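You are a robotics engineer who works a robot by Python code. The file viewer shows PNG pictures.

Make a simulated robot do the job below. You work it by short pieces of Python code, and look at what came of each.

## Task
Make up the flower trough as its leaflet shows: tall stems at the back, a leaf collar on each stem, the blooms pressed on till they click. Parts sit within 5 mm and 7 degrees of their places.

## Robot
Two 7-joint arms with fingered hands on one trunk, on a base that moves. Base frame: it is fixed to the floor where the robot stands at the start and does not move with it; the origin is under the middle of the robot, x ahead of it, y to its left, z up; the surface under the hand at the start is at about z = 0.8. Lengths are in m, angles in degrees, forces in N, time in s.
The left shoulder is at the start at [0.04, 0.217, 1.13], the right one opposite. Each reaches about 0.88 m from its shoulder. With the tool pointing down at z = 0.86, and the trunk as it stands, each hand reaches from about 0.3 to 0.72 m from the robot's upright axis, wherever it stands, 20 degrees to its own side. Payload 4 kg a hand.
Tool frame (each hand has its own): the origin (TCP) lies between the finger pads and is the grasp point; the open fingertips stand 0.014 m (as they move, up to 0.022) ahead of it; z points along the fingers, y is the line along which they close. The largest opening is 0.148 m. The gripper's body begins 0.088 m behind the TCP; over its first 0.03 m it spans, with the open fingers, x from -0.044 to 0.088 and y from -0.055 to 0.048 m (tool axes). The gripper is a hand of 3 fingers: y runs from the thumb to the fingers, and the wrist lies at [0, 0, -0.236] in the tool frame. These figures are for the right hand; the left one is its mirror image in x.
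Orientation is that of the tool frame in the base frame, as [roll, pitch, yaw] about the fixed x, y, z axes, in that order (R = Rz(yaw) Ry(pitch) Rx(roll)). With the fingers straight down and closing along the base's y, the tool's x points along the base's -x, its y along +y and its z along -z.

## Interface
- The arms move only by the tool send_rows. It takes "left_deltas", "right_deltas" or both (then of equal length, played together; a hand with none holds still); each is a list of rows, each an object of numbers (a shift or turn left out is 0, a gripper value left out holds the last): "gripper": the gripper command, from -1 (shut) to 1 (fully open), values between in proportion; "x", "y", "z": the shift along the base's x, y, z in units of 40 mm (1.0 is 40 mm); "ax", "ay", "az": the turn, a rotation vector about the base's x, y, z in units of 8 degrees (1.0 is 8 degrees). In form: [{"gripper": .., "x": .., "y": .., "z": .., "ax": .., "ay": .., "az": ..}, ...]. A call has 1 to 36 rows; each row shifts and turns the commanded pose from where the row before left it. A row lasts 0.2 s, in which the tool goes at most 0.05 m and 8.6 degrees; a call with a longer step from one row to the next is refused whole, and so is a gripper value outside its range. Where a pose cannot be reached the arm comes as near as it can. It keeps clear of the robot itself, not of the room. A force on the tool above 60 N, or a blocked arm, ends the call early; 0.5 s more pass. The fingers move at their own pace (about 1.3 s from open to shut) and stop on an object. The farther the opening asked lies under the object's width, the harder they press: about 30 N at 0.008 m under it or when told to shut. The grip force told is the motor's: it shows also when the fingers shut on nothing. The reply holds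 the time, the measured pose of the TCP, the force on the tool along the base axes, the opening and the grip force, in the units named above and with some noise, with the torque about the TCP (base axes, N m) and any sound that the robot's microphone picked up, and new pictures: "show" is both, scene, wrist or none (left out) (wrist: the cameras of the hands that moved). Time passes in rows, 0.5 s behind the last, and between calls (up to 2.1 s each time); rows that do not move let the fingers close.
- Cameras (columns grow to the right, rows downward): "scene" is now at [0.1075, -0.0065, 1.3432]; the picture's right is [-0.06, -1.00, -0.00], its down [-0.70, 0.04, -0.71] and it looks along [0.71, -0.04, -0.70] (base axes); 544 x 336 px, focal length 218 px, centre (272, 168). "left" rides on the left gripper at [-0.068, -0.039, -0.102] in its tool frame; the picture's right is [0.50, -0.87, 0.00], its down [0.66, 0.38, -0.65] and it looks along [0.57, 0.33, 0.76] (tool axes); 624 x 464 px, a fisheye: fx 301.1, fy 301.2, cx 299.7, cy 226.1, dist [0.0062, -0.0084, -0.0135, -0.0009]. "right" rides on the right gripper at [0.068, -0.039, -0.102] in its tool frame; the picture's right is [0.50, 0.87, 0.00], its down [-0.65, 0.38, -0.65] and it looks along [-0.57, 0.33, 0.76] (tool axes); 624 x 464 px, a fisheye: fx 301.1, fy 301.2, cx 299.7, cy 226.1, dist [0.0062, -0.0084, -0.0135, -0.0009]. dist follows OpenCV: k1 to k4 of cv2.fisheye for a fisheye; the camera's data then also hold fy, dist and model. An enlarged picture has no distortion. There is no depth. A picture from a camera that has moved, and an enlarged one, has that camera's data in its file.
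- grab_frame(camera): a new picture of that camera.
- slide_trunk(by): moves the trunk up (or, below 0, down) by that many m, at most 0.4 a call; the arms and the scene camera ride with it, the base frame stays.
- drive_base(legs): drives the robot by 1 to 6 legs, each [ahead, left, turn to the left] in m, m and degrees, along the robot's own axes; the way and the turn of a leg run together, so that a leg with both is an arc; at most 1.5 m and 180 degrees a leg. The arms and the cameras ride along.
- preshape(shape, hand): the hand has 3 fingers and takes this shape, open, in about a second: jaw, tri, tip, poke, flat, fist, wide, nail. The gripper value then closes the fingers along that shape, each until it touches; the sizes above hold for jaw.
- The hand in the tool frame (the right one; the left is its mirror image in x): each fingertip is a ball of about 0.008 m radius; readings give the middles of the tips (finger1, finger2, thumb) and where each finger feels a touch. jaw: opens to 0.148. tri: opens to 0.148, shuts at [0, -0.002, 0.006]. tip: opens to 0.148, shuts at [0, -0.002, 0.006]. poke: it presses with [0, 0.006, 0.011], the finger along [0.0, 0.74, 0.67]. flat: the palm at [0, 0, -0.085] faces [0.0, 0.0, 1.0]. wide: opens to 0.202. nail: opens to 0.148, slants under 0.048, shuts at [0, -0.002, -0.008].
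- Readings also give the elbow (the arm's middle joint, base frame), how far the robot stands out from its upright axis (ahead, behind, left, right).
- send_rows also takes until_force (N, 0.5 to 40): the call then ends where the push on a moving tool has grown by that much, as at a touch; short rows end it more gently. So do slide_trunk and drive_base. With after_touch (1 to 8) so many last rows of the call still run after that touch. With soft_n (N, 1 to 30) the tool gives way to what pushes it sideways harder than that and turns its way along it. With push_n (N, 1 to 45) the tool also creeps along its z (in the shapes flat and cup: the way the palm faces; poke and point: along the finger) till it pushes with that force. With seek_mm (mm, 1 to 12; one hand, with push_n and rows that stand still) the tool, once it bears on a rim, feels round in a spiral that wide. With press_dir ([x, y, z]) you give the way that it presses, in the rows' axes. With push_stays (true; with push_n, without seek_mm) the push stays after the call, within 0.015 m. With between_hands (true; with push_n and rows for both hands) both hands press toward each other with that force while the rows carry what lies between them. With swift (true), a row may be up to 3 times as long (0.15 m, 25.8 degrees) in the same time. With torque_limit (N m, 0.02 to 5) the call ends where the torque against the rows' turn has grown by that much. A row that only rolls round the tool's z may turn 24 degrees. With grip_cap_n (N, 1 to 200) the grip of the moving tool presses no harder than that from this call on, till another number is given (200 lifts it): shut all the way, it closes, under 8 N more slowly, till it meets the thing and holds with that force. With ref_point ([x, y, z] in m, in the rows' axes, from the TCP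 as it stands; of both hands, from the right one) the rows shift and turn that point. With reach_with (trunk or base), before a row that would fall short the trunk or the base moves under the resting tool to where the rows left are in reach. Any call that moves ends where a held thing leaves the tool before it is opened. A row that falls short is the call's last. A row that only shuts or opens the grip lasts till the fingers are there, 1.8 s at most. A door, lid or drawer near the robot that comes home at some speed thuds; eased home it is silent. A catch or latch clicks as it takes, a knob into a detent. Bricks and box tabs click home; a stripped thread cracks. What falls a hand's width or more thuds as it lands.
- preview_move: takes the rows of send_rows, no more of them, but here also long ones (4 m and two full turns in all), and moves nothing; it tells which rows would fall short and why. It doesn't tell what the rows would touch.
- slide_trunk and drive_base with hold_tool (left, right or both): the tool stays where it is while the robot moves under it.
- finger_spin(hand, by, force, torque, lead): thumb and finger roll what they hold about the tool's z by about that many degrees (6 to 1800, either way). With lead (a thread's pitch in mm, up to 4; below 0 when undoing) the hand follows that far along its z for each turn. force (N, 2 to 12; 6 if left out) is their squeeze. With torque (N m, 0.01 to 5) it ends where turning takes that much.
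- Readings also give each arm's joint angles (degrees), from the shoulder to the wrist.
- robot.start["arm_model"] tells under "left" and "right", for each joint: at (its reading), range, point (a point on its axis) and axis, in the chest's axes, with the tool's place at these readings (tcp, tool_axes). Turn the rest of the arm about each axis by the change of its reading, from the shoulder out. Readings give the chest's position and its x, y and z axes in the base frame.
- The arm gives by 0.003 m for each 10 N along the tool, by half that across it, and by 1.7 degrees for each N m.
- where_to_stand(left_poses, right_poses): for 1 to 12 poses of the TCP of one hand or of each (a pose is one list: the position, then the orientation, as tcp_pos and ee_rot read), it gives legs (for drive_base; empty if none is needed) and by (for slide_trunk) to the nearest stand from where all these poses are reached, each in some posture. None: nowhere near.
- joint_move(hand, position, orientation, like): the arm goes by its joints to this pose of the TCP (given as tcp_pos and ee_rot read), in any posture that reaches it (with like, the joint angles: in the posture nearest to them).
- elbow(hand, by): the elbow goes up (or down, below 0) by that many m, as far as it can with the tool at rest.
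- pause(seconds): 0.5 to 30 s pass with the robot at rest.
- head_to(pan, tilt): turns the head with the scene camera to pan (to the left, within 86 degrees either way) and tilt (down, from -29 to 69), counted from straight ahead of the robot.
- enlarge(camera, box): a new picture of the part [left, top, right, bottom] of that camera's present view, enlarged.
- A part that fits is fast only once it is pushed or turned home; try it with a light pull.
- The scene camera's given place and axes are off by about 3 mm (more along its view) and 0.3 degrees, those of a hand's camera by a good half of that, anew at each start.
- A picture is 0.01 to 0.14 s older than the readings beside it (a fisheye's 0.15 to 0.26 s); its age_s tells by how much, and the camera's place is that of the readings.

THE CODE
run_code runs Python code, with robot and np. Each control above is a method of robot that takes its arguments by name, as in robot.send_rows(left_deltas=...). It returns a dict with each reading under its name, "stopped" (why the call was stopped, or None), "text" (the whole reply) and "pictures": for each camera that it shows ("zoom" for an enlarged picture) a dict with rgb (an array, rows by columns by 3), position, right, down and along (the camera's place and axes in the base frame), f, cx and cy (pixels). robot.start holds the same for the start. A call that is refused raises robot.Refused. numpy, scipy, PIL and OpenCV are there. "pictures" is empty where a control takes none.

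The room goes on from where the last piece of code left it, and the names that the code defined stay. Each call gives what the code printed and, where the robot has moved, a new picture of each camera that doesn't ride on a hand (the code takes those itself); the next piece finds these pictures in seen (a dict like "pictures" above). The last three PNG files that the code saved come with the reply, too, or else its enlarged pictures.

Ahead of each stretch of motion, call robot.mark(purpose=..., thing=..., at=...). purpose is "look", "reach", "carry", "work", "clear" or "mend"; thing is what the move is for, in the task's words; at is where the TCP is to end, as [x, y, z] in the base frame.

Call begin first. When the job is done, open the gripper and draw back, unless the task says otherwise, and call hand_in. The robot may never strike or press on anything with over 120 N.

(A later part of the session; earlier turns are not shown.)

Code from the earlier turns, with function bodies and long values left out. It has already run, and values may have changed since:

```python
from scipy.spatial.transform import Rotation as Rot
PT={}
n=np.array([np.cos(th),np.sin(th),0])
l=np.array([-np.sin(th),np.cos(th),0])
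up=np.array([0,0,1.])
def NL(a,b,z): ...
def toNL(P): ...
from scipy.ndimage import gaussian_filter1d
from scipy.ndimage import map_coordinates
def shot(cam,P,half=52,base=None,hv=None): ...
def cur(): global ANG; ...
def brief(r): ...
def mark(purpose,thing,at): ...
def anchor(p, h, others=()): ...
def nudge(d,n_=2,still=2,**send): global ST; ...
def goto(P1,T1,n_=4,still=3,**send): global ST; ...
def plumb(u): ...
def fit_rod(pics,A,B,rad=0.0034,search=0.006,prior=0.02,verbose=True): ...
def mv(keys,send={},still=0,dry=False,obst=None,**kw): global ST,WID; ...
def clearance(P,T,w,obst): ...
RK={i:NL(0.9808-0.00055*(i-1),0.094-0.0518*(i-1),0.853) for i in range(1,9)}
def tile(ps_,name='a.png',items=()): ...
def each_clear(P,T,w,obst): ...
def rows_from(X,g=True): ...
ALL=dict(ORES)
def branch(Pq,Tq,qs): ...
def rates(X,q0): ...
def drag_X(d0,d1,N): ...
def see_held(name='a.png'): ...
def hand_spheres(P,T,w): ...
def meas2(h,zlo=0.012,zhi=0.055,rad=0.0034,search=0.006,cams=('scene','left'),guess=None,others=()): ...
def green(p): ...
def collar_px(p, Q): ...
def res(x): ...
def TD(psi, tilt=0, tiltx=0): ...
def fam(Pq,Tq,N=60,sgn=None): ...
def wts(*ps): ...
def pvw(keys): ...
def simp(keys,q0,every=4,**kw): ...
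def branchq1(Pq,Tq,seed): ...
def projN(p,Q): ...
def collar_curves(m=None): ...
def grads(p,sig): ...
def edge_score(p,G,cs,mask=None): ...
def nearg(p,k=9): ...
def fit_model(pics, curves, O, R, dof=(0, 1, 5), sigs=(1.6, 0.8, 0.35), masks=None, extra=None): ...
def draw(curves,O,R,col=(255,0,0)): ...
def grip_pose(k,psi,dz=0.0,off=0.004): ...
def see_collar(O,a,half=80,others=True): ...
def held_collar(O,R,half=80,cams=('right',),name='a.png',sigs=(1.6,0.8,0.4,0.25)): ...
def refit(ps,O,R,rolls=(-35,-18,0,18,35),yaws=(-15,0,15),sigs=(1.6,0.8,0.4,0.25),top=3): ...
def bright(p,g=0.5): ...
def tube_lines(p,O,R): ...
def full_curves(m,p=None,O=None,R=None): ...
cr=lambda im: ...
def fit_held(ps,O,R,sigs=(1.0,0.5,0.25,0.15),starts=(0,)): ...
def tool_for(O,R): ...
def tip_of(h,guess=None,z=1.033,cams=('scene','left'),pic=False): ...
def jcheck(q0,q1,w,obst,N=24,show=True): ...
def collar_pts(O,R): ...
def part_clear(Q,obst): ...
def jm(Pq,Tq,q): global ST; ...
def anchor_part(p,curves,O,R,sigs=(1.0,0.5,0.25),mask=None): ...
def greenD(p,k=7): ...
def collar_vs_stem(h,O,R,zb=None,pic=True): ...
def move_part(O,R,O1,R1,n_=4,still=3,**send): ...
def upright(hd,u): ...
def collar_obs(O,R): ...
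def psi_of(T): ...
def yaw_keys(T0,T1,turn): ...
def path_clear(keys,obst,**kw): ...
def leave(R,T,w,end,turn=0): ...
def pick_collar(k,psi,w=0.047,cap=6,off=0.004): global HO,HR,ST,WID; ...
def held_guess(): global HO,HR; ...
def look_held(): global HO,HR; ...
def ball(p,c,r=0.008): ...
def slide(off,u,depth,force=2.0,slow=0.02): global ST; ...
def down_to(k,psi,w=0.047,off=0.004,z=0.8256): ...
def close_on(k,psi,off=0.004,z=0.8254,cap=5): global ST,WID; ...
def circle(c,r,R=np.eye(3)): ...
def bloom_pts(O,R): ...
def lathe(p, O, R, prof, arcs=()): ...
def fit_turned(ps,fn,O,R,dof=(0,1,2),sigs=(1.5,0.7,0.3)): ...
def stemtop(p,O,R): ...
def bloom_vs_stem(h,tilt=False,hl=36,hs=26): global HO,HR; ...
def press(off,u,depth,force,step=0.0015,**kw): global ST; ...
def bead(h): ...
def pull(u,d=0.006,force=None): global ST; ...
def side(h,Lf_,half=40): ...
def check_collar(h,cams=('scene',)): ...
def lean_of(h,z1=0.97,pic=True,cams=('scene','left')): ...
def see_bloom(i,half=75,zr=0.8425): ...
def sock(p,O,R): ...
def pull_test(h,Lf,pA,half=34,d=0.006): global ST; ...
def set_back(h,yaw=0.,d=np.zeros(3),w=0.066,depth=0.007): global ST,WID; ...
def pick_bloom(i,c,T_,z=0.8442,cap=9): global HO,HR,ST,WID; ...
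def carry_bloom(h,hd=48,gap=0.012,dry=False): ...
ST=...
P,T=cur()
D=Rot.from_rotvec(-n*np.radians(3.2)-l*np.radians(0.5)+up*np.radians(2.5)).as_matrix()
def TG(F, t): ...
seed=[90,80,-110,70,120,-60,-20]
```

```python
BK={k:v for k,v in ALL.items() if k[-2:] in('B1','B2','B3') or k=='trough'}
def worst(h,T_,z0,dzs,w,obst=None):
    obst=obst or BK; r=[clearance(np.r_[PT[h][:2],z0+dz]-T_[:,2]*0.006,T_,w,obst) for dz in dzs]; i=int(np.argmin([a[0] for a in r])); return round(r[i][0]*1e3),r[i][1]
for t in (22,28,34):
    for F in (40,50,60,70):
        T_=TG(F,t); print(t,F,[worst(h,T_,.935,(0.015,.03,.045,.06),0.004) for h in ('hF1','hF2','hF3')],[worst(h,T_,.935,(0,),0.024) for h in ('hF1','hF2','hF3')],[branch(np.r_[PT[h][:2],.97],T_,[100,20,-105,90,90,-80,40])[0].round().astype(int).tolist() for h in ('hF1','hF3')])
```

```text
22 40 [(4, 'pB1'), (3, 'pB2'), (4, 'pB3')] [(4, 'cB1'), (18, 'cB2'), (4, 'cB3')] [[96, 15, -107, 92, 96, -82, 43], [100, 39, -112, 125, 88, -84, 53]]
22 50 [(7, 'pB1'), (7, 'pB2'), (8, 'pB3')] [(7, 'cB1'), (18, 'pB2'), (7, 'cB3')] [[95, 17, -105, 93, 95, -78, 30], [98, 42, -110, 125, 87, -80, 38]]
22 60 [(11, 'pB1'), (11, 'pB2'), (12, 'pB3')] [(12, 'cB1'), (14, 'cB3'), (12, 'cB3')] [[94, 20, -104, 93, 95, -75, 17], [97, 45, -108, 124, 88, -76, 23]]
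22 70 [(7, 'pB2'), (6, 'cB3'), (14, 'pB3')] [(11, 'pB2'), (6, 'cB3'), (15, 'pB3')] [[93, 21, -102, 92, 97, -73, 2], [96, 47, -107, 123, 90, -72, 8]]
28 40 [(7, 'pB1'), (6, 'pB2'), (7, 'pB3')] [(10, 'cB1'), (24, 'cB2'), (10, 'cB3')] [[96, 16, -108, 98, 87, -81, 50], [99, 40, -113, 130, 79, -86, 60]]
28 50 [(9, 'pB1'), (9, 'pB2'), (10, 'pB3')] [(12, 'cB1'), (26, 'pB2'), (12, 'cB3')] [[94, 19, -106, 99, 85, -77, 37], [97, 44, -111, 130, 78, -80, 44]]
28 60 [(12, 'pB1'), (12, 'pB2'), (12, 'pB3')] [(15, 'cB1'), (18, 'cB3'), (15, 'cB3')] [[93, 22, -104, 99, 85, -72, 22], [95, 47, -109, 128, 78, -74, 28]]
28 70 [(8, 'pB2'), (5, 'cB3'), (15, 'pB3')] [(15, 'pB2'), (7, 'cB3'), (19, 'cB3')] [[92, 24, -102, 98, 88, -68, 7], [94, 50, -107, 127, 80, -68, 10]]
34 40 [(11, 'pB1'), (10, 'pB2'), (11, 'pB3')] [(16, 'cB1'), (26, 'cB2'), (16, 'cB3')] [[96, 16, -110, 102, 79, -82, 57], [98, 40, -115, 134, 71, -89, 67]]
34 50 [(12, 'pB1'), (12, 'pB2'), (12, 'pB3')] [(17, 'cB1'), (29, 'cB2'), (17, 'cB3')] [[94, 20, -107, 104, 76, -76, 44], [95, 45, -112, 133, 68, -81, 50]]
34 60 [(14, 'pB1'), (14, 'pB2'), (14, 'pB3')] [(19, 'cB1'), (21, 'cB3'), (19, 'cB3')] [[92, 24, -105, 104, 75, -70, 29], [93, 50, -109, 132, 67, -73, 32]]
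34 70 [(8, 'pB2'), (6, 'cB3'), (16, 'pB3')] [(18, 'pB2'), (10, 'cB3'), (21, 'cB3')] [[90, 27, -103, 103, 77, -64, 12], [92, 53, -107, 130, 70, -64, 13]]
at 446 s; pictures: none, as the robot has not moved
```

```python
def stem_pose(Q,z,F,t): T_=TG(F,t); return np.r_[Q[:2],z]-T_[:,2]*0.006,T_
S3=NL(.979,-.0095,.853)
P,T=cur(); Ph,Th=stem_pose(S3,.915+0.045,10,33); m=yaw_keys(T,Th,psi_of(TD(49))-psi_of(T))
keys=[(P+up*0.078,T,0.068),(NL(.73,.26,1.115),m(.2),0.05),(NL(.84,.04,1.06),m(.7),0.035),(Ph+up*0.03-n*0.02,Th,0.03),(Ph,Th,0.03)]
X=path_clear(keys,ALL,blend=0.02,vmax=0.035); simp([(P,T,.068)]+keys,ST['right_joint angles'],blend=0.02,vmax=0.035)
print([each_clear(x[0],x[1],x[2],{'p':ALL['pB3']})['p'] for x in X[:6]])
```

```text
20 rows {'s2': (16.3, 20), 's3': (15.9, 20), 'B3': (27.9, 0), 'cB3': (22.2, 0), 'pB2': (24.0, 0), 'pB3': (5.9, 2)}
   0 [0.7  0.38 1.03] [ 105   34 -107   93  133 -101  143] el [0.68 0.12 1.3 ]
   4 [0.71 0.35 1.11] [ 114   36 -108   93  144 -111  140] el [0.67 0.09 1.35]
   8 [0.75 0.22 1.1 ] [ 115   54 -106  105  139 -123  120] el [ 0.67 -0.02  1.33]
   12 [0.81 0.1  1.07] [ 105   74  -97  111  119 -122   82] el [ 0.63 -0.12  1.26]
   16 [0.9  0.01 1.03] [ 93  85 -93 100  92 -87  23] el [ 0.59 -0.18  1.23]
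   20 [ 0.98 -0.01  0.97] [ 85  81 -97  79  90 -56 -13] el [ 0.61 -0.16  1.22]
   rates [ 4.  5.  3.  8.  8. 12. 16.] err 0.0002
[10.0, 8.1, 5.9, 26.0, 31.4, 42.4]
at 446 s; pictures: none, as the robot has not moved
```

```python
mark('reach','short stem',Ph-up*0.045); mv(keys,blend=0.02,vmax=0.035,still=2)
def see_rack_stem(Q,z0=.886,z1=.925,cams=('right','left')):
    ps=[shot(c,np.r_[Q[:2],.905],70 if c=='right' else 14) for c in cams]
    A,B=fit_rod(ps,np.r_[Q[:2],z0],np.r_[Q[:2],z1],search=0.006); u=(B-A)/np.linalg.norm(B-A); G=A+u*(.915-A[2])/u[2]; P,T=cur()
    print('stem at .915',toNL(G),'lean',np.degrees(toNL(u)[:2]).round(1),'from tips middle (n,l,z) mm',(toNL(G-P-T[:,2]*.006)*1e3).round(1))
    tile(ps+[shot('scene',np.r_[Q[:2],.9],26)],items=[([G-u*0.06,G+u*0.022],(255,0,0))]); return G,u
G,u=see_rack_stem(S3)
for h in ('hB1','hB2','hB3'): lean_of(h,pic=False)
```

```text
rows 22 at [ 0.9747 -0.0102  0.9634] err mm [-1.1 -0.1 -1.6]
t 451.9 stop None F [0.7, -0.5, -0.5] M [0.01, -0.02, 0.02] w 0.0308 grip 0.0 q [ 84  82 -96  81  88 -57 -12] el [ 0.61 -0.17  1.22]
    right_mean force: [0.03, 0.05, -0.15]
    right_fingertips: [[0.02, 0.0121, 0.0043], [-0.0203, 0.0116, 0.0046], [0.0003, -0.0231, 0.0056]]
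    [('right', 'r3.40', 'sc2.25', 'w1.00', [0.0, 0.0]), ('left', 'r3.20', 'sc1.99', 'w1.00', [-0.0, -0.0])]
stem at .915 [ 0.9736 -0.0075  0.915 ] lean [ 0.2 -0. ] from tips middle (n,l,z) mm [ -4.3   2.1 -43.4]
hB1 lean (n,l) deg [ 0.09 -0.41] offset at hole [-0.4 -0.4  0. ]
hB2 lean (n,l) deg [ 0.02 -0.39] offset at hole [ 0.3 -0.5  0. ]
hB3 lean (n,l) deg [ 0.16 -0.82] offset at hole [-0.3 -0.5  0. ]
at 452 s; pictures: scene, a.png
```

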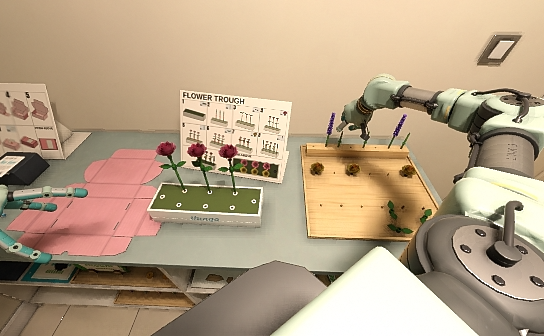

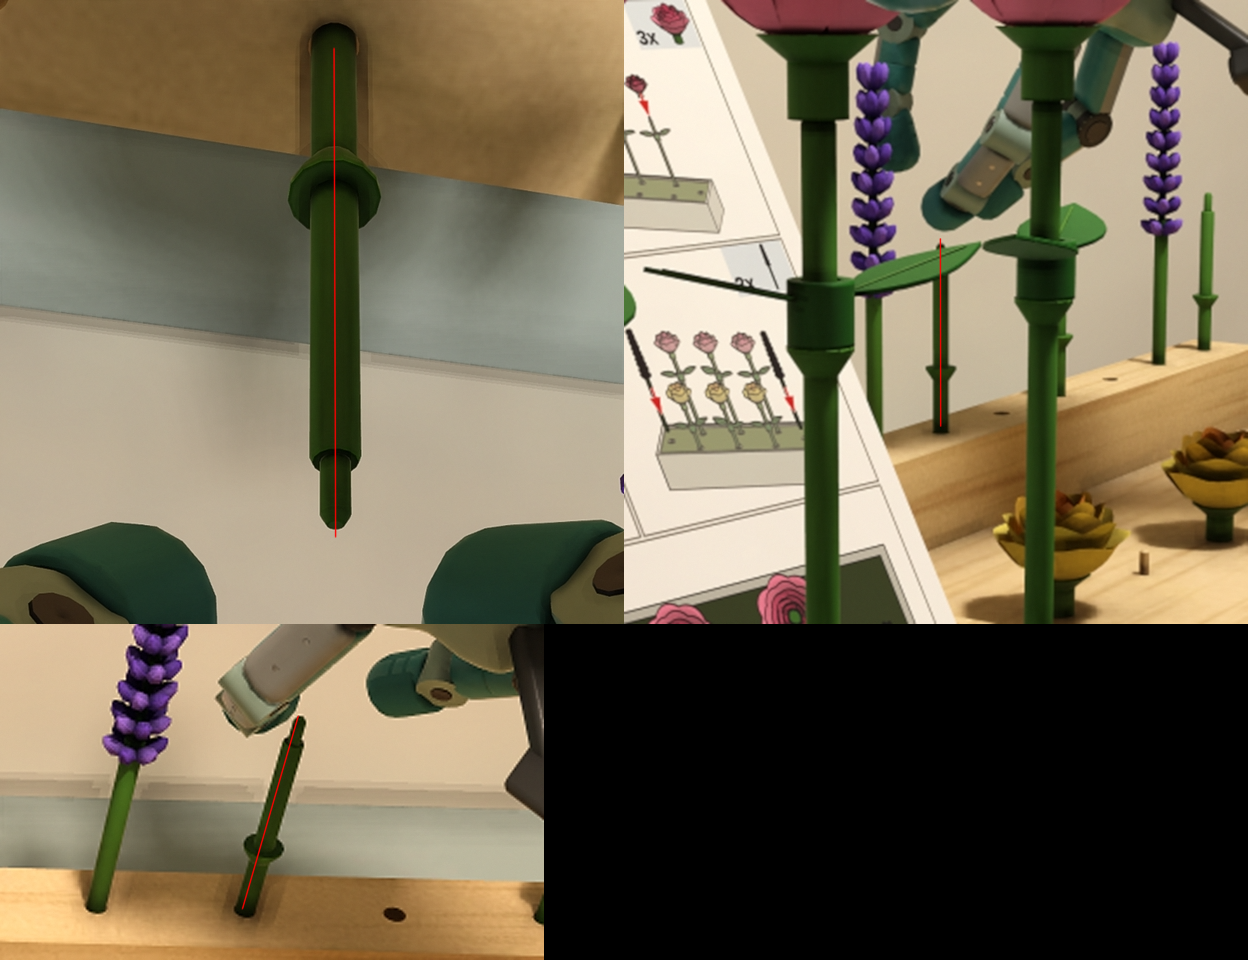

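```python
Pg,Tg=stem_pose(G,.915,10,33)
mv([(Pg+up*0.025,Tg,0.028),(Pg,Tg,0.026)],vmax=0.015,ease=2,blend=0.01,still=2,obst={k:ALL[k] for k in ('s2','rack','s5')})
G,u=see_rack_stem(G,z0=.885,z1=.905)
```

```text
least clearance 17.3 mm ('s2', [20.0, 12.0, 6.0]) row 0 of 4
rows 6 at [ 0.971  -0.0078  0.9218] err mm [0.6 0.3 1.8]
t 453.2 stop None F [0.4, 0.4, 0.7] M [0.0, 0.02, 0.01] w 0.0252 grip 0.1 q [ 78  80 -98  80  84 -49 -10] el [ 0.61 -0.16  1.21]
    right_mean force: [0.09, -0.27, -0.53]
    right_fingertips: [[0.0179, 0.0108, 0.0058], [-0.0188, 0.0105, 0.0064], [-0.0004, -0.0215, 0.0066]]
    [('right', 'r3.40', 'sc2.89', 'w1.00', [0.0, 0.0]), ('left', 'r3.15', 'sc1.55', 'w0.66', [-0.0, -0.0])]
stem at .915 [ 0.9731 -0.0077  0.915 ] lean [0. 0.] from tips middle (n,l,z) mm [-1.2 -0.6 -1.8]
at 453 s; pictures: scene, a.png
```

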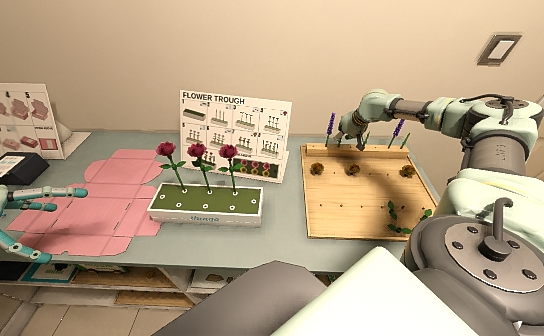

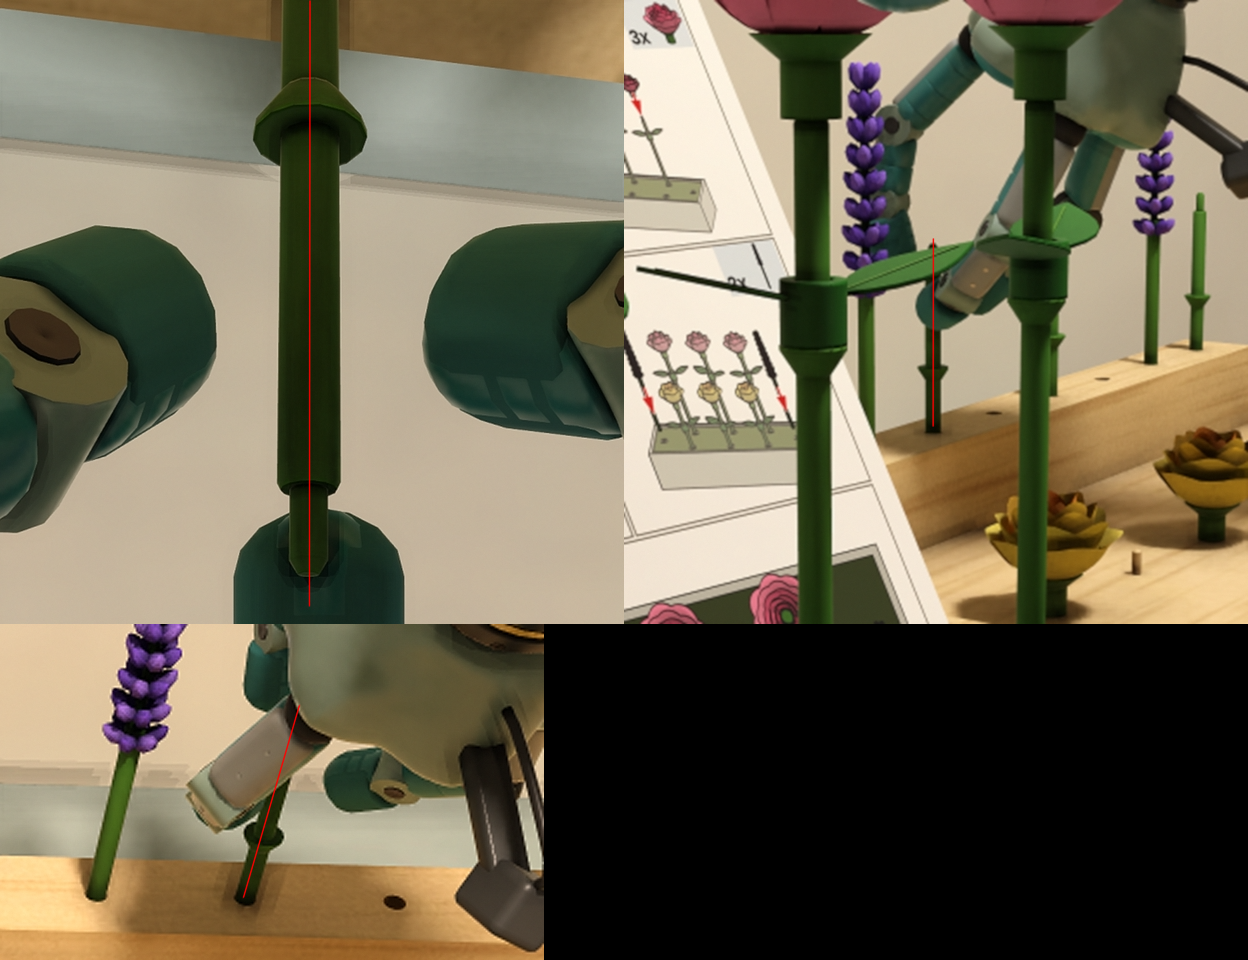

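```python
d=-n*0.0004-l*0.0011-up*0.005
ST=robot.send_rows(right_deltas=[dict(x=float(d[0]/.04),y=float(d[1]/.04),z=float(d[2]/.04)),{},dict(gripper=-1.0),{},{}],grip_cap_n=6); WID=0.; brief(ST)
G,u=see_rack_stem(G,z0=.857,z1=.873)
```

```text
t 455.2 stop None F [0.7, -1.4, -0.4] M [0.0, 0.02, 0.03] w 0.0015 grip 4.0 q [ 78  80 -98  79  84 -48 -10] el [ 0.61 -0.16  1.21]
    right_mean force: [0.25, 0.01, 0.0]
    right_fingertips: [[0.0087, 0.0048, 0.0058], [-0.0109, 0.0056, 0.0072], [-0.0005, -0.0086, 0.0059]]
    right_touch: [[0.0034, 0.0015, 0.0084], [-0.0061, 0.0042, 0.0042], [0.0009, -0.0026, 0.0074]]
    [('right', 'r3.35', 'sc0.43', 'w0.28', [-0.0, 0.0]), ('left', 'r3.10', 'sc2.29', 'w1.00', [0.0, -0.0])]
stem at .915 [ 0.972  -0.0079  0.915 ] lean [-1.1 -0.2] from tips middle (n,l,z) mm [-1.1  0.3  4.1]
at 455 s; pictures: scene, a.png
```

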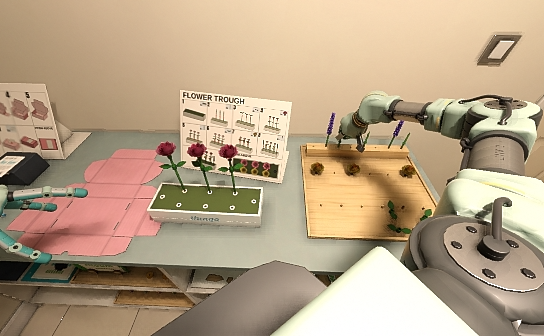

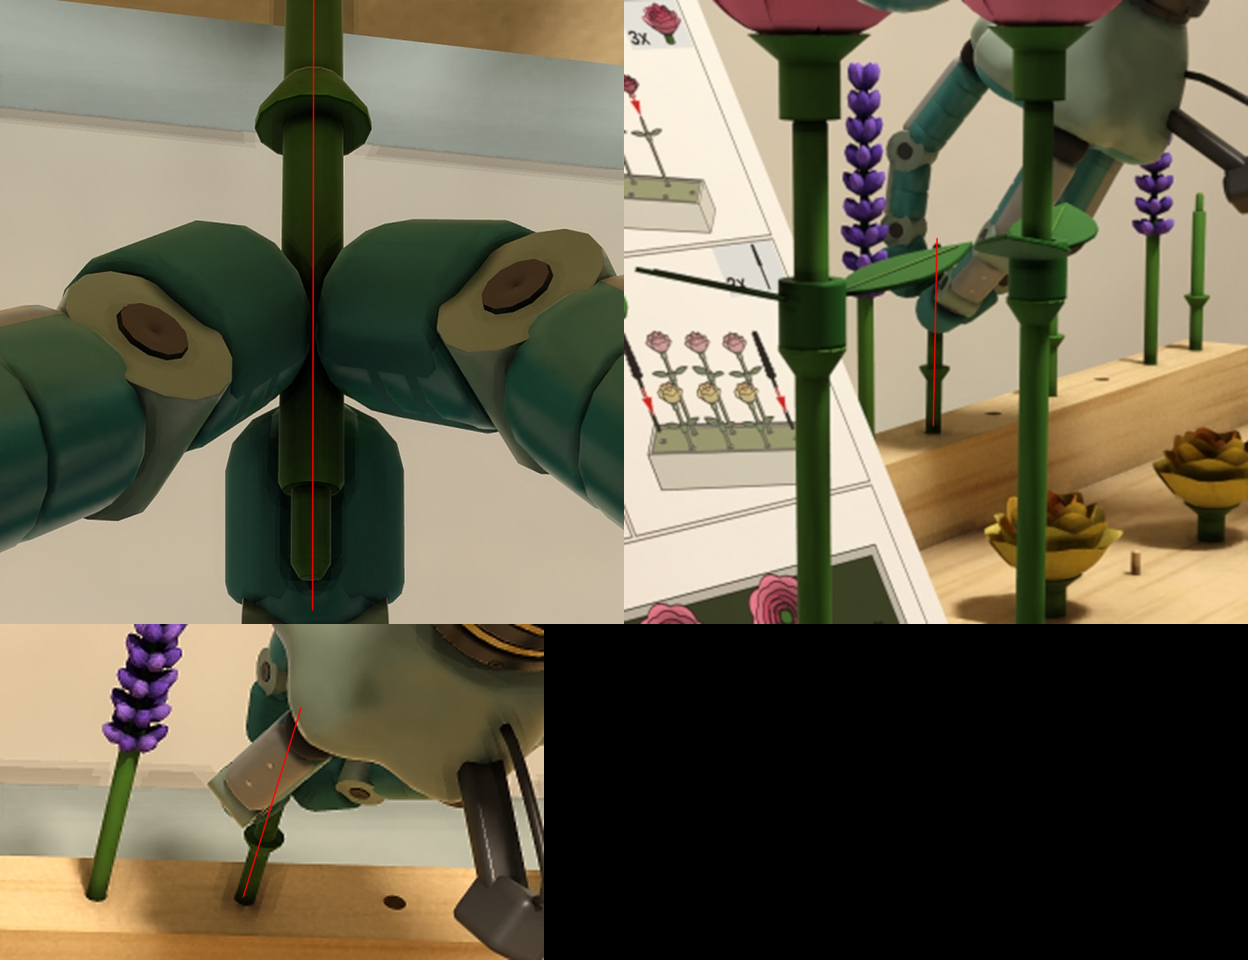

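```python
P,T=cur(); Gf=G+u*(0.812-G[2]); HO=T.T@(Gf-P); HR=T.T@upright(79,up); print((HO*1e3).round(1))
mark('carry','short stem',np.r_[PT['hF1'][:2],0.936])
mv([(P+up*0.05,T),(P+up*0.075-n*0.012,T)],vmax=0.012,ease=2,blend=0.012,still=2); ALL.pop('s3')
def held_stem3(pic=True):
    global HO,HR
    P,T=cur(); O=P+T@HO; u=T@HR[:,2]; ps=[shot('right',O+u*0.05,95),shot('left',O+u*0.05,14 if toNL(O)[1]<0.2 else 44)]
    A,B=fit_rod(ps,O+u*0.004,O+u*0.06,search=0.012); u2=(B-A)/np.linalg.norm(B-A); O2=A-u2*0.004
    print('foot',toNL(O2),'lean',np.degrees(toNL(u2)[:2]).round(1),'angle to tool z',round(np.degrees(np.arccos(-u2@T[:,2])),1))
    if pic: tile(ps,items=[([O2,O2+u2*0.123],(255,0,0)),([O2],(0,0,255)),([O2+u2*0.069],(0,0,255))])
    return O2,u2
O2,u2=held_stem3()
```

```text
[ 46.1 -25.7  89.6]
rows 10 at [ 0.9567 -0.0094  0.9911] err mm [-1.3 -0.5  0.2]
t 457.3 stop None F [0.7, 1.0, 0.0] M [-0.02, -0.01, 0.0] w 0.0017 grip 4.0 q [ 85  85 -92  87  88 -64  -8] el [ 0.59 -0.18  1.23]
    right_mean force: [-0.61, 0.15, 0.23]
    right_fingertips: [[0.0079, 0.0039, 0.0054], [-0.0095, 0.0062, 0.0063], [-0.0005, -0.0086, 0.0059]]
    right_touch: [[0.0027, 0.0009, 0.0071], [-0.0036, 0.0039, 0.0052], [0.0006, -0.0021, 0.0075]]
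    [('right', 'r3.35', 'sc1.20', 'w0.43', [-0.0, -0.0]), ('left', 'r3.40', 'sc0.20', 'w0.51', [0.0, 0.0])]
foot [ 0.9755 -0.0023  0.8873] lean [-4.  -2.2] angle to tool z 28.7
at 457 s; pictures: scene, a.png
```

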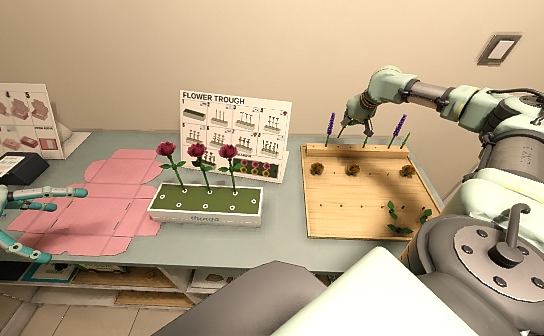

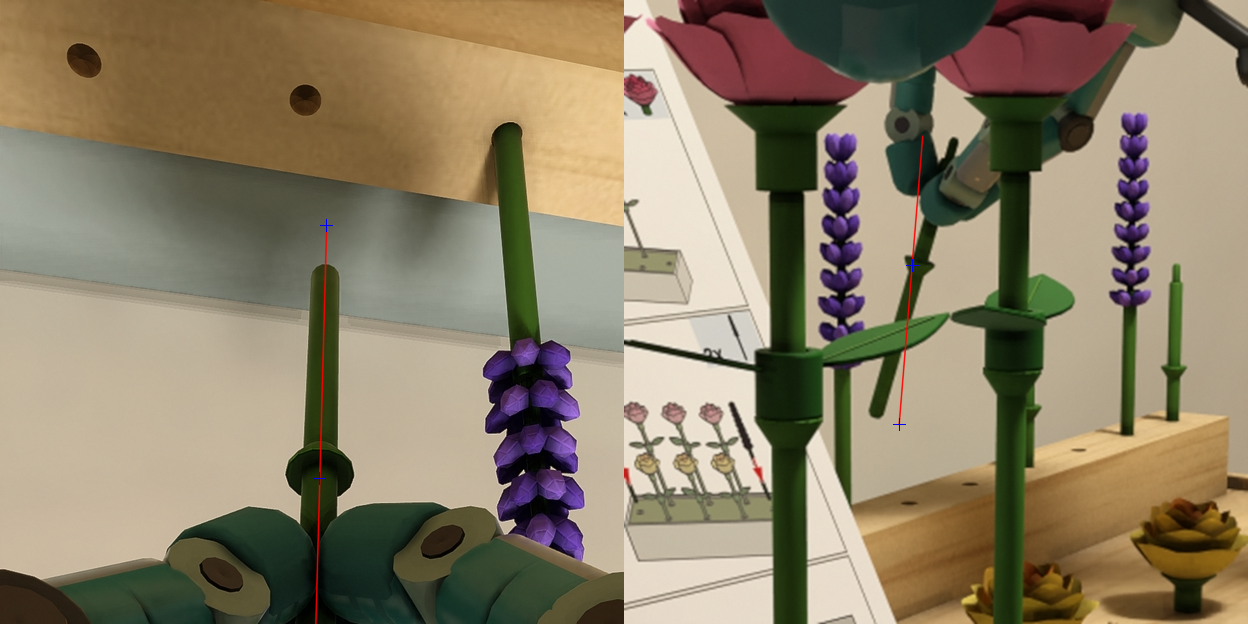

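```python
P,T=cur(); cT=P+T[:,2]*0.006
def set_stem(t):
    global HO,HR
    e=np.array([np.cos(np.radians(150)),np.sin(np.radians(150)),0]); u=-np.array([0,0,1.])*np.cos(np.radians(t))+e*np.sin(np.radians(t))
    HO=np.array([0,0,.006])-u*0.099; x=np.cross(e,[0,0,1.]); HR=np.c_[x,np.cross(u,x),u]
set_stem(17); O2,u2=held_stem3()
def hand_spheres2(P,T,w):
    S,R_=_hs(P,T,w); ex=[]
    for a in np.radians(np.arange(0,360,30)):
        for z in (-0.102,-0.118): ex.append((0.034*np.cos(a),0.034*np.sin(a),z))
    return np.vstack([S,P+np.array(ex)@T.T]),np.r_[R_,np.full(len(ex),0.014)]
if '_hs' not in globals(): _hs=hand_spheres
hand_spheres=hand_spheres2
for t in (0,8,15):
    for F in (45,55,65):
        T_=TG(F,t); print(t,F,[worst('hF1',T_,.868+.099,(dz,),0.002) for dz in (0.008,-0.01,-0.02,-0.036)],worst('hF2',T_,.868+.099,(0.008,-.02),0.002))
```

```text
[('right', 'r3.40', 'sc1.50', 'w0.54', [0.0, 0.0]), ('left', 'r3.20', 'sc1.69', 'w1.00', [0.0, -0.0])]
foot [ 0.9865 -0.0005  0.891 ] lean [-15.8  -4.2] angle to tool z 16.6
0 45 [(3, 'pB1'), (-10, 'pB1'), (-12, 'pB1'), (-12, 'pB1')] (-12, 'pB2')
0 55 [(4, 'pB1'), (-12, 'pB1'), (-11, 'pB1'), (-11, 'pB1')] (-11, 'pB2')
0 65 [(4, 'pB1'), (-11, 'pB1'), (-12, 'pB1'), (-12, 'pB1')] (-13, 'pB2')
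8 45 [(4, 'pB1'), (-1, 'pB1'), (-7, 'pB1'), (-5, 'pB1')] (-7, 'pB2')
8 55 [(9, 'pB1'), (-3, 'pB1'), (-7, 'pB1'), (-6, 'pB1')] (-8, 'pB2')
8 65 [(9, 'pB1'), (-5, 'pB1'), (-11, 'pB1'), (-10, 'pB1')] (-11, 'pB2')
15 45 [(7, 'pB1'), (8, 'pB1'), (4, 'pB1'), (5, 'cB1')] (4, 'pB2')
15 55 [(10, 'pB1'), (6, 'pB1'), (2, 'pB1'), (4, 'pB1')] (2, 'pB2')
15 65 [(13, 'pB1'), (2, 'pB1'), (-1, 'pB1'), (2, 'pB1')] (-1, 'pB2')
at 457 s; pictures: a.png
```

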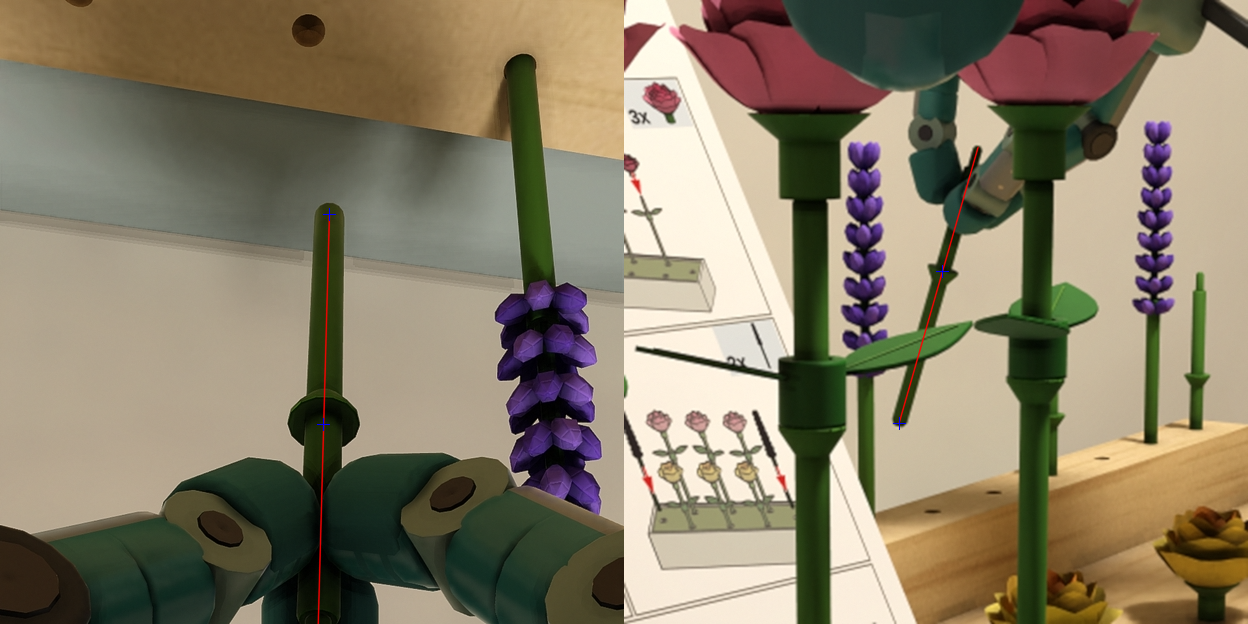

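```python
P,T=cur(); HO=T.T@(O2-P); e_=T.T@u2; x=np.cross(e_,HR[:,1]); x=HR[:,0]-e_*(HR[:,0]@e_); x/=np.linalg.norm(x); HR=np.c_[x,np.cross(e_,x),e_]
def stem_tool(foot,F):
    T_=TG(F,16); T_=plumb(T_@HR[:,2])@T_; return foot-T_@HO,T_
def stem_pts(P,T,L=0.123): return np.array([P+T@(HO+HR[:,2]*s) for s in np.linspace(0,L,25)])
h='hF1'; Pt,Tt=stem_tool(PT[h]+up*0.012,50); m=yaw_keys(T,Tt,40)
keys=[(NL(.84,.02,1.03),m(.25)),(NL(.66,.20,1.03),m(.6)),(NL(.585,.40,1.015),m(.9)),(Pt-n*0.035-l*0.025+up*0.012,Tt),(Pt,Tt)]
X=path_clear(keys,ALL,blend=0.03); simp([(P,T,0.)]+[k+(0.,) for k in keys],ST['right_joint angles'],blend=0.03); print([part_clear(stem_pts(x[0],x[1]),ALL) for x in X[1::2]])
print(robot.preview_move(right_deltas=rows_from(X,g=False))['text'][:200])
```

```text
24 rows {'s2': (28.0, 0), 'B1': (29.0, 24), 'cB1': (15.1, 24), 'pB1': (9.6, 24), 'pB2': (28.2, 24)}
   0 [ 0.96 -0.01  0.99] [ 84  84 -92  86  89 -63  -8] el [ 0.59 -0.18  1.23]
   4 [0.86 0.02 1.02] [ 88  93 -89 108  94 -76  -2] el [ 0.55 -0.22  1.23]
   8 [0.76 0.1  1.03] [ 89  90 -87 130  97 -89  18] el [ 0.57 -0.2   1.23]
   12 [0.66 0.2  1.03] [  90   72  -86  141  106 -104   43] el [ 0.64 -0.12  1.24]
   16 [0.61 0.33 1.02] [  90   46  -88  137  107 -110   61] el [0.69 0.04 1.24]
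   20 [0.6  0.47 1.01] [  87   26  -86  113  106 -109   50] el [0.68 0.17 1.22]
   24 [0.65 0.55 0.99] [  82   16  -82   87  101 -106   30] el [0.66 0.23 1.19]
   rates [2. 7. 2. 9. 4. 4. 7.] err 0.0102
[(29, 's2'), (56, 's2'), (79, 'b1'), (86, 'b1'), (107, 'tray'), (116, 'tray'), (71, 'trough'), (46, 'trough'), (44, 'trough'), (41, 'trough'), (26, 'trough'), (12, 'trough')]
every row is in reach
right fingertips at the last pose, as now bent (base frame): [[0.8, 0.286, 0.978], [0.816, 0.287, 0.982], [0.807, 0.273, 0.978]]
at 457 s; pictures: scene
```

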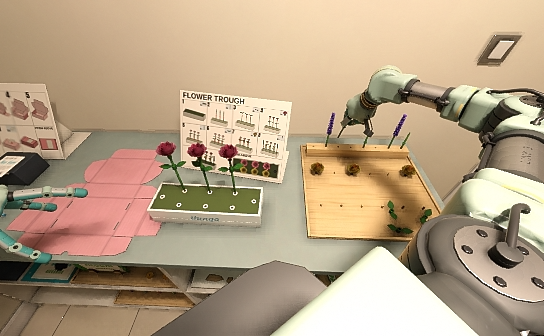

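```python
Pe=Pt-n*0.012-l*0.006+up*0.003
keys=[(NL(.85,.02,1.02),m(.25)),(NL(.70,.17,1.0),m(.6)),(NL(.595,.39,1.0),m(.9)),(Pt-n*0.04-l*0.03+up*0.012,Tt),(Pe,Tt)]
X=path_clear(keys,ALL,blend=0.03); Q,rt,e=rates(X,ST['right_joint angles']); print(Q[:,3].max(),e,[part_clear(stem_pts(x[0],x[1]),ALL) for x in X[1::2]])
assert min(part_clear(stem_pts(x[0],x[1]),ALL)[0] for x in X)>12
mv(keys,blend=0.03,still=2)
O2,u2=held_stem3()
```

```text
23 rows {'s2': (28.0, 0), 'B1': (37.5, 23), 'cB1': (28.5, 23), 'pB1': (17.6, 23), 'pB2': (34.6, 23), 'pB3': (30.5, 15)}
139.0659093658468 0.00013255828920647142 [(29, 's2'), (57, 's2'), (65, 'b1'), (70, 'b1'), (81, 'tray'), (95, 'trough'), (39, 'trough'), (23, 'trough'), (28, 'trough'), (27, 'trough'), (20, 'trough'), (12, 'trough')]
Traceback (most recent call last):
  File "code285", line 4, in <module>
    assert min(part_clear(stem_pts(x[0],x[1]),ALL)[0] for x in X)>12
           ^^^^^^^^^^^^^^^^^^^^^^^^^^^^^^^^^^^^^^^^^^^^^^^^^^^^^^^^^
AssertionError
at 457 s; pictures: none, as the robot has not moved
```

```python
mv(keys,blend=0.03,still=2)
O2,u2=held_stem3()
```

```text
rows 25 at [0.6385 0.5468 0.9905] err mm [0.5 2.3 1.8]
t 463.4 stop None F [-0.7, 0.2, 0.0] M [0.01, 0.02, -0.03] w 0.0022 grip 5.0 q [ 90  17 -92  92 104 -98  33] el [0.66 0.23 1.23]
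    right_mean force: [0.12, -0.06, -0.11]
    right_fingertips: [[0.0083, 0.003, 0.0049], [-0.0096, 0.0048, 0.0064], [-0.0005, -0.0086, 0.0059]]
    right_touch: [[0.0013, 0.0013, 0.0058], [-0.0049, 0.0013, 0.0053], [-0.0019, -0.0034, 0.0073]]
    [('right', 'r3.55', 'sc1.82', 'w1.00', [0.0, 0.0]), ('left', 'r3.25', 'sc1.13', 'w1.00', [0.0, 0.0])]
foot [0.6436 0.5559 0.8857] lean [-2.5 -4.1] angle to tool z 12.1
at 463 s; pictures: scene, a.png
```

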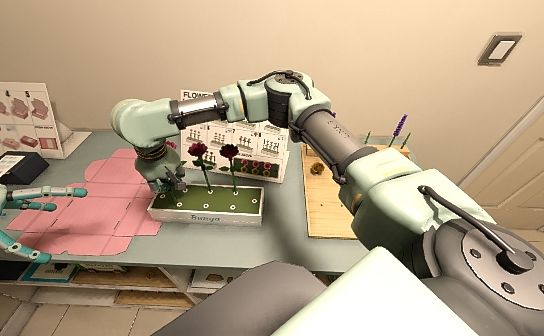

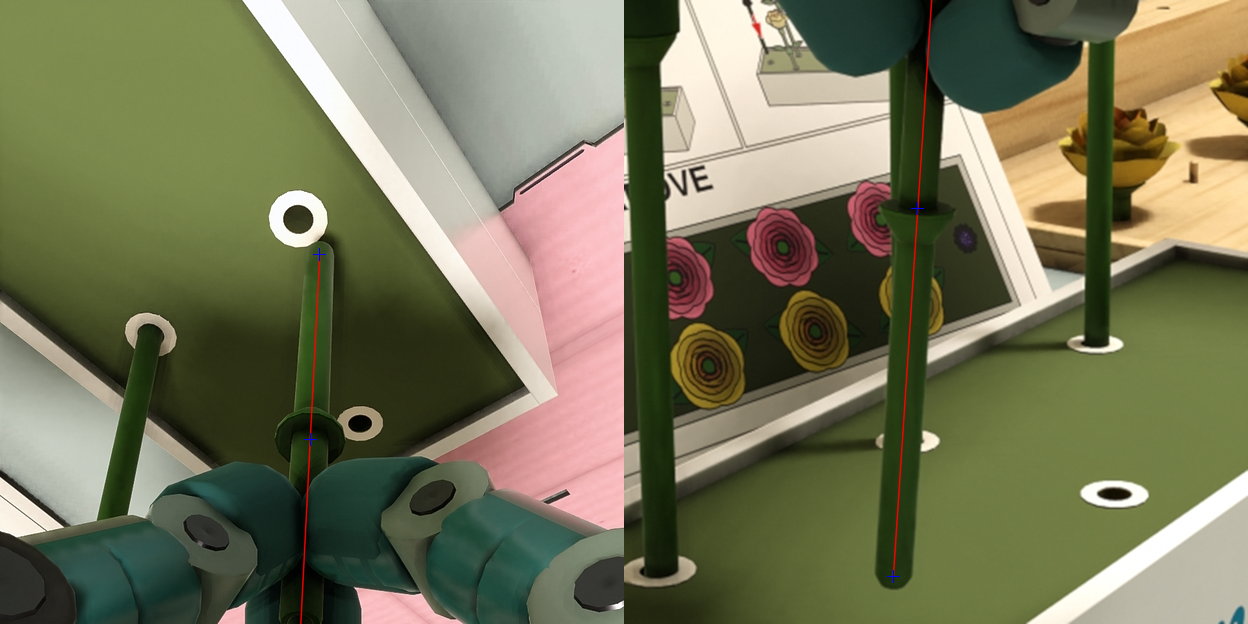

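```python
def foot_vs_hole(h,guess=None,ug=None,zhi=0.05):
    global HO,HR
    P,T=cur(); O=P+T@HO if guess is None else guess; u=T@HR[:,2] if ug is None else ug; H=PT[h]; ps=[]
    for cam,half in (('right',60),('left',44)):
        p=shot(cam,H+up*0.022,half); a_=anchor(p,h,[k for k in PT if k[0]=='h' and k!=h]); print('   anchor',cam,None if a_ is None else (a_['shift']*1e3).round(1)); ps.append(a_ or p)
    A,B=fit_rod(ps,O+u*0.005,O+u*zhi,search=0.005); u2=(B-A)/np.linalg.norm(B-A)
    # the foot's end, from the side picture
    ss=np.arange(-0.012,0.004,0.0001); uv=projN(ps[1],A+ss[:,None]*u2); im=np.sqrt(np.asarray(ps[1]['rgb']).astype(np.float32)); pr=np.array([map_coordinates(im[...,k],[uv[:,1],uv[:,0]],order=1) for k in range(3)])
    gr=gaussian_filter1d(pr,2,axis=1,order=1).sum(0); i=len(ss)-1-int(np.argmax((gr<0.6*gr.min())[::-1])); O2=A+u2*(ss[max(i-2,0)]+0.0006)
    X0=A+u2*(H[2]-A[2])/u2[2]; print('   foot above mouth %.1f mm'%((O2[2]-H[2])*1e3),'lean',np.degrees(toNL(u2)[:2]).round(1),'axis at mouth (n,l) mm',(toNL(X0-H)*1e3).round(2),'foot',(toNL(O2-H)*1e3).round(2),'t',round(np.degrees(np.arccos(-u2@T[:,2])),1))
    HO=T.T@(O2-P); e_=T.T@u2; x=HR[:,0]-e_*(HR[:,0]@e_); x/=np.linalg.norm(x); HR=np.c_[x,np.cross(e_,x),e_]
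    tile(ps,items=[([O2,B],(255,0,0)),([O2],(255,255,0)),([H],(0,0,255))]); return O2,u2,X0
O2,u2,X0=foot_vs_hole(h,O2,u2)
P,T=cur(); P1=P+(PT[h]+up*0.004-O2); print(each_clear(P1,T,0.002,BK))
P2=P+(PT[h]+up*0.099-(P+T[:,2]*0.006))
print([(dz,worst(h,T,.868+.099,(dz,),0.002)) for dz in (0,-.01,-.02,-.03,-.036)],worst(h,T,.868+.099,(-.036,),0.02))
```

```text
anchor right [ 0.7 -1.6 -0. ]
   anchor left [ 0.8  0.3 -0.2]
    [('right', 'r3.55', 'sc1.78', 'w1.00', [-0.0, -0.0]), ('left', 'r3.30', 'sc1.31', 'w1.00', [0.0, 0.0])]
   foot above mouth 14.1 mm lean [-2.5 -4.2] axis at mouth (n,l) mm [-4.19  4.3   0.  ] foot [-4.8   3.25 14.08] t 12.0
{'B1': 31.6, 'B2': 46.4, 'trough': 92.2, 'B3': 112.3, 'cB1': 21.5, 'cB2': 43.6, 'cB3': 79.2, 'pB1': 14.2, 'pB2': 31.5, 'pB3': 89.9}
[(0, (13, 'pB1')), (-0.01, (11, 'pB1')), (-0.02, (7, 'pB1')), (-0.03, (8, 'pB1')), (-0.036, (9, 'cB1'))] (6, 'cB1')
at 463 s; pictures: a.png
```

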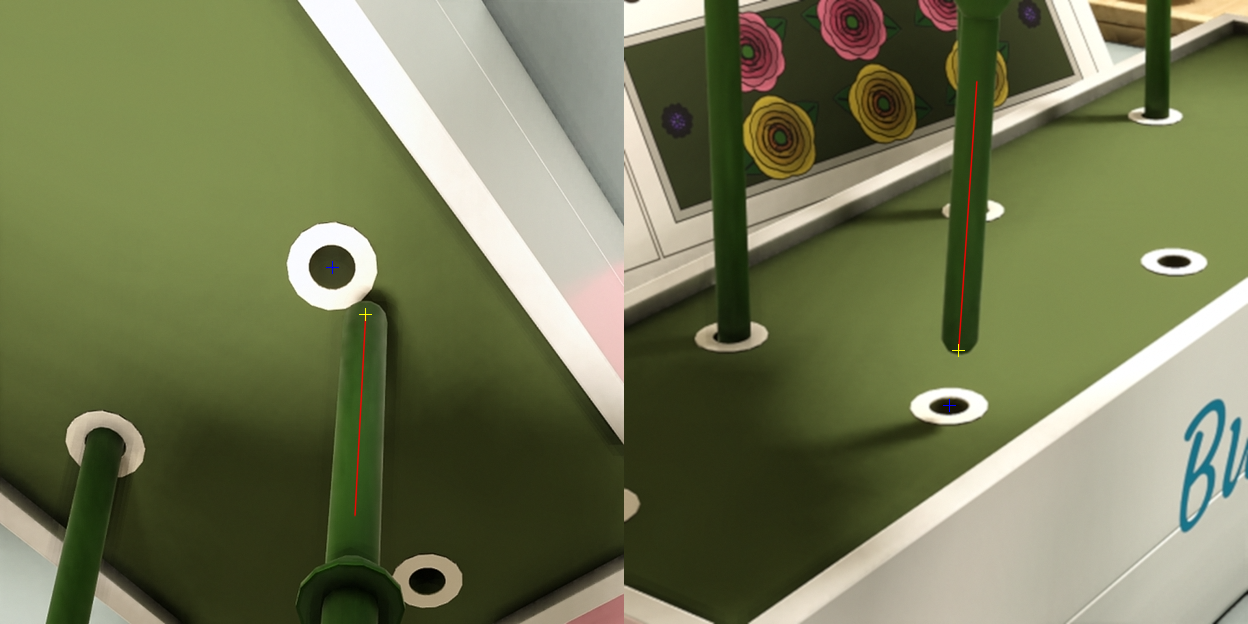

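```python
eF=NL(np.cos(np.radians(50)),np.sin(np.radians(50)),0)
nudge(PT[h]+up*0.004-O2-eF*0.0006,n_=2,still=2)
O2,u2,X0=foot_vs_hole(h)
```

```text
moved mm [  3.99  -5.72 -10.2 ] z 0.9803
t 464.3 stop None F [0.1, 0.8, -1.2] M [-0.01, 0.03, -0.03] w 0.0022 grip 4.2 q [ 88  17 -92  92 102 -97  32] el [0.67 0.22 1.22]
    right_mean force: [-0.36, 0.32, -0.36]
    right_fingertips: [[0.0068, 0.003, 0.0052], [-0.0096, 0.0048, 0.0064], [-0.0005, -0.0086, 0.0059]]
    right_touch: [[0.0016, 0.0008, 0.0059], [-0.0052, 0.0022, 0.0053], [-0.001, -0.0027, 0.0064]]
   anchor right [-0.  -1.3 -0.4]
   anchor left [ 0.8  0.3 -0.2]
    [('right', 'r3.50', 'sc1.62', 'w1.00', [0.0, 0.0]), ('left', 'r3.35', 'sc1.28', 'w1.00', [-0.0, -0.0])]
   foot above mouth 4.0 mm lean [-2.6 -4.4] axis at mouth (n,l) mm [ 0.37 -0.19  0.  ] foot [ 0.19 -0.49  3.96] t 11.9
at 464 s; pictures: scene, a.png
```

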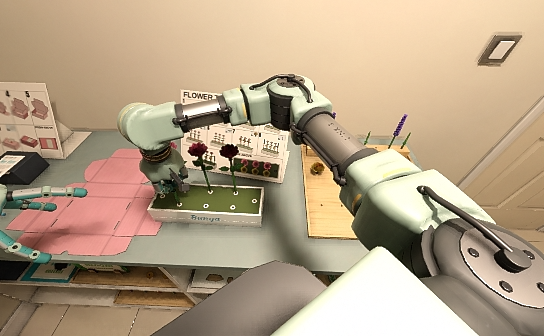

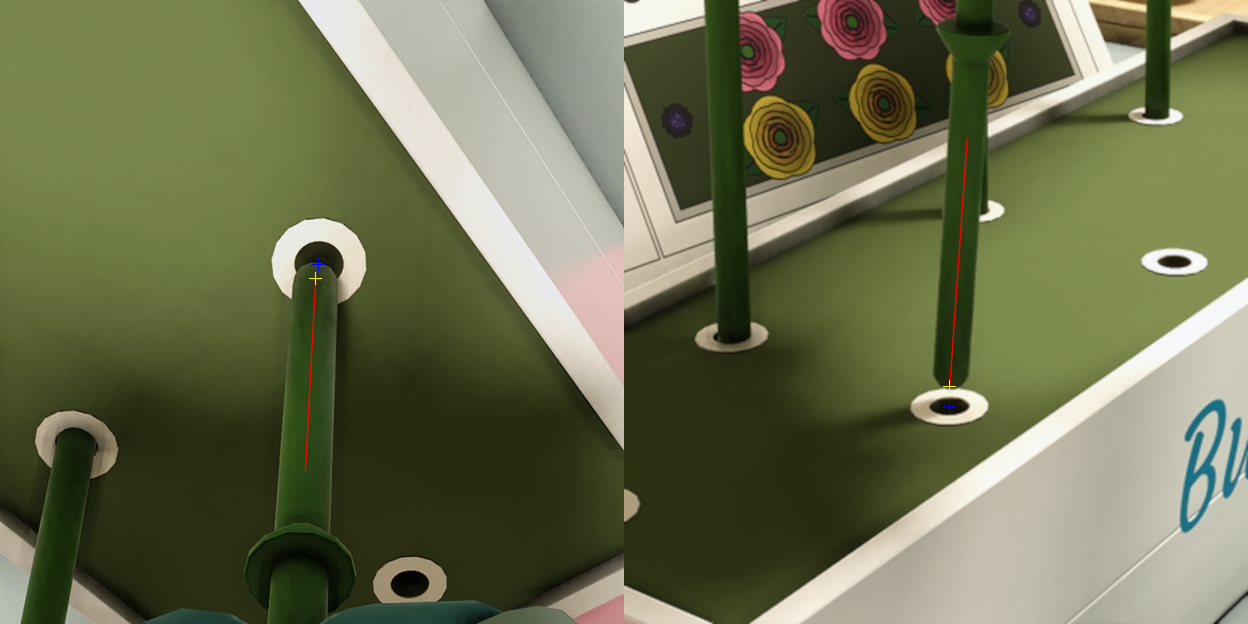

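```python
def feed(h,O,u,X0,depth=0.038,force=2.5,keep=0.8):
    global ST
    H=PT[h]; gap=O[2]-H[2]; P,T=cur(); c=P+T[:,2]*0.006; ds=[]; corr=H-X0; corr[2]=0
    k=int(np.ceil((gap+0.006)/0.003)); ds=[-u/u[2]*(gap+0.006)/k+(corr if i==0 else 0) for i in range(k)]
    L=c[2]-O[2]-0.006; sh=-np.r_[u[:2],0]/u[2]*L*keep
    ds+=[sh/3-up*0.003]*3; z=0.015
    while z<depth-1e-6: s=min(0.005 if z<depth-0.009 else 0.002,depth-z); ds.append(-up*s); z+=s
    ST=robot.send_rows(right_deltas=[dict(x=float(d[0]/.04),y=float(d[1]/.04),z=float(d[2]/.04)) for d in ds],until_force=force); P1,_=cur(); print('moved',(toNL(P1-P)*1e3).round(1),'depth %.1f'%((P[2]-P1[2]-gap)*1e3)); brief(ST)
feed(h,O2,u2,X0)
tile([shot('left',PT[h]+up*0.1,110),shot('right',PT[h]+up*0.03,80)])
```

```text
moved [  3.8   5.2 -38.7] depth 34.7
t 467.8 stop stopped in row 14 (right hand): the force on the tool changed by as much as was asked; the commanded pose now lies on the row's line, as far along as the tool got F [0.1, 0.0, 0.8] M [-0.03, 0.03, -0.01] w 0.002 grip 5.8 q [ 84  16 -93  89  97 -94  30] el [0.66 0.22 1.2 ]
    right_fingertips: [[0.009, 0.0043, 0.0055], [-0.0093, 0.0051, 0.0058], [-0.0001, -0.0078, 0.0065]]
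    right_touch: [[0.0017, 0.0029, 0.0072], [-0.0048, 0.0031, 0.0061], [0.0003, -0.0023, 0.0062]]
    stopped in row 14 (right hand): the force on the tool changed by as much as was asked; the commanded pose now lies on the row's line, as far along as the tool got
at 468 s; pictures: scene, a.png
```

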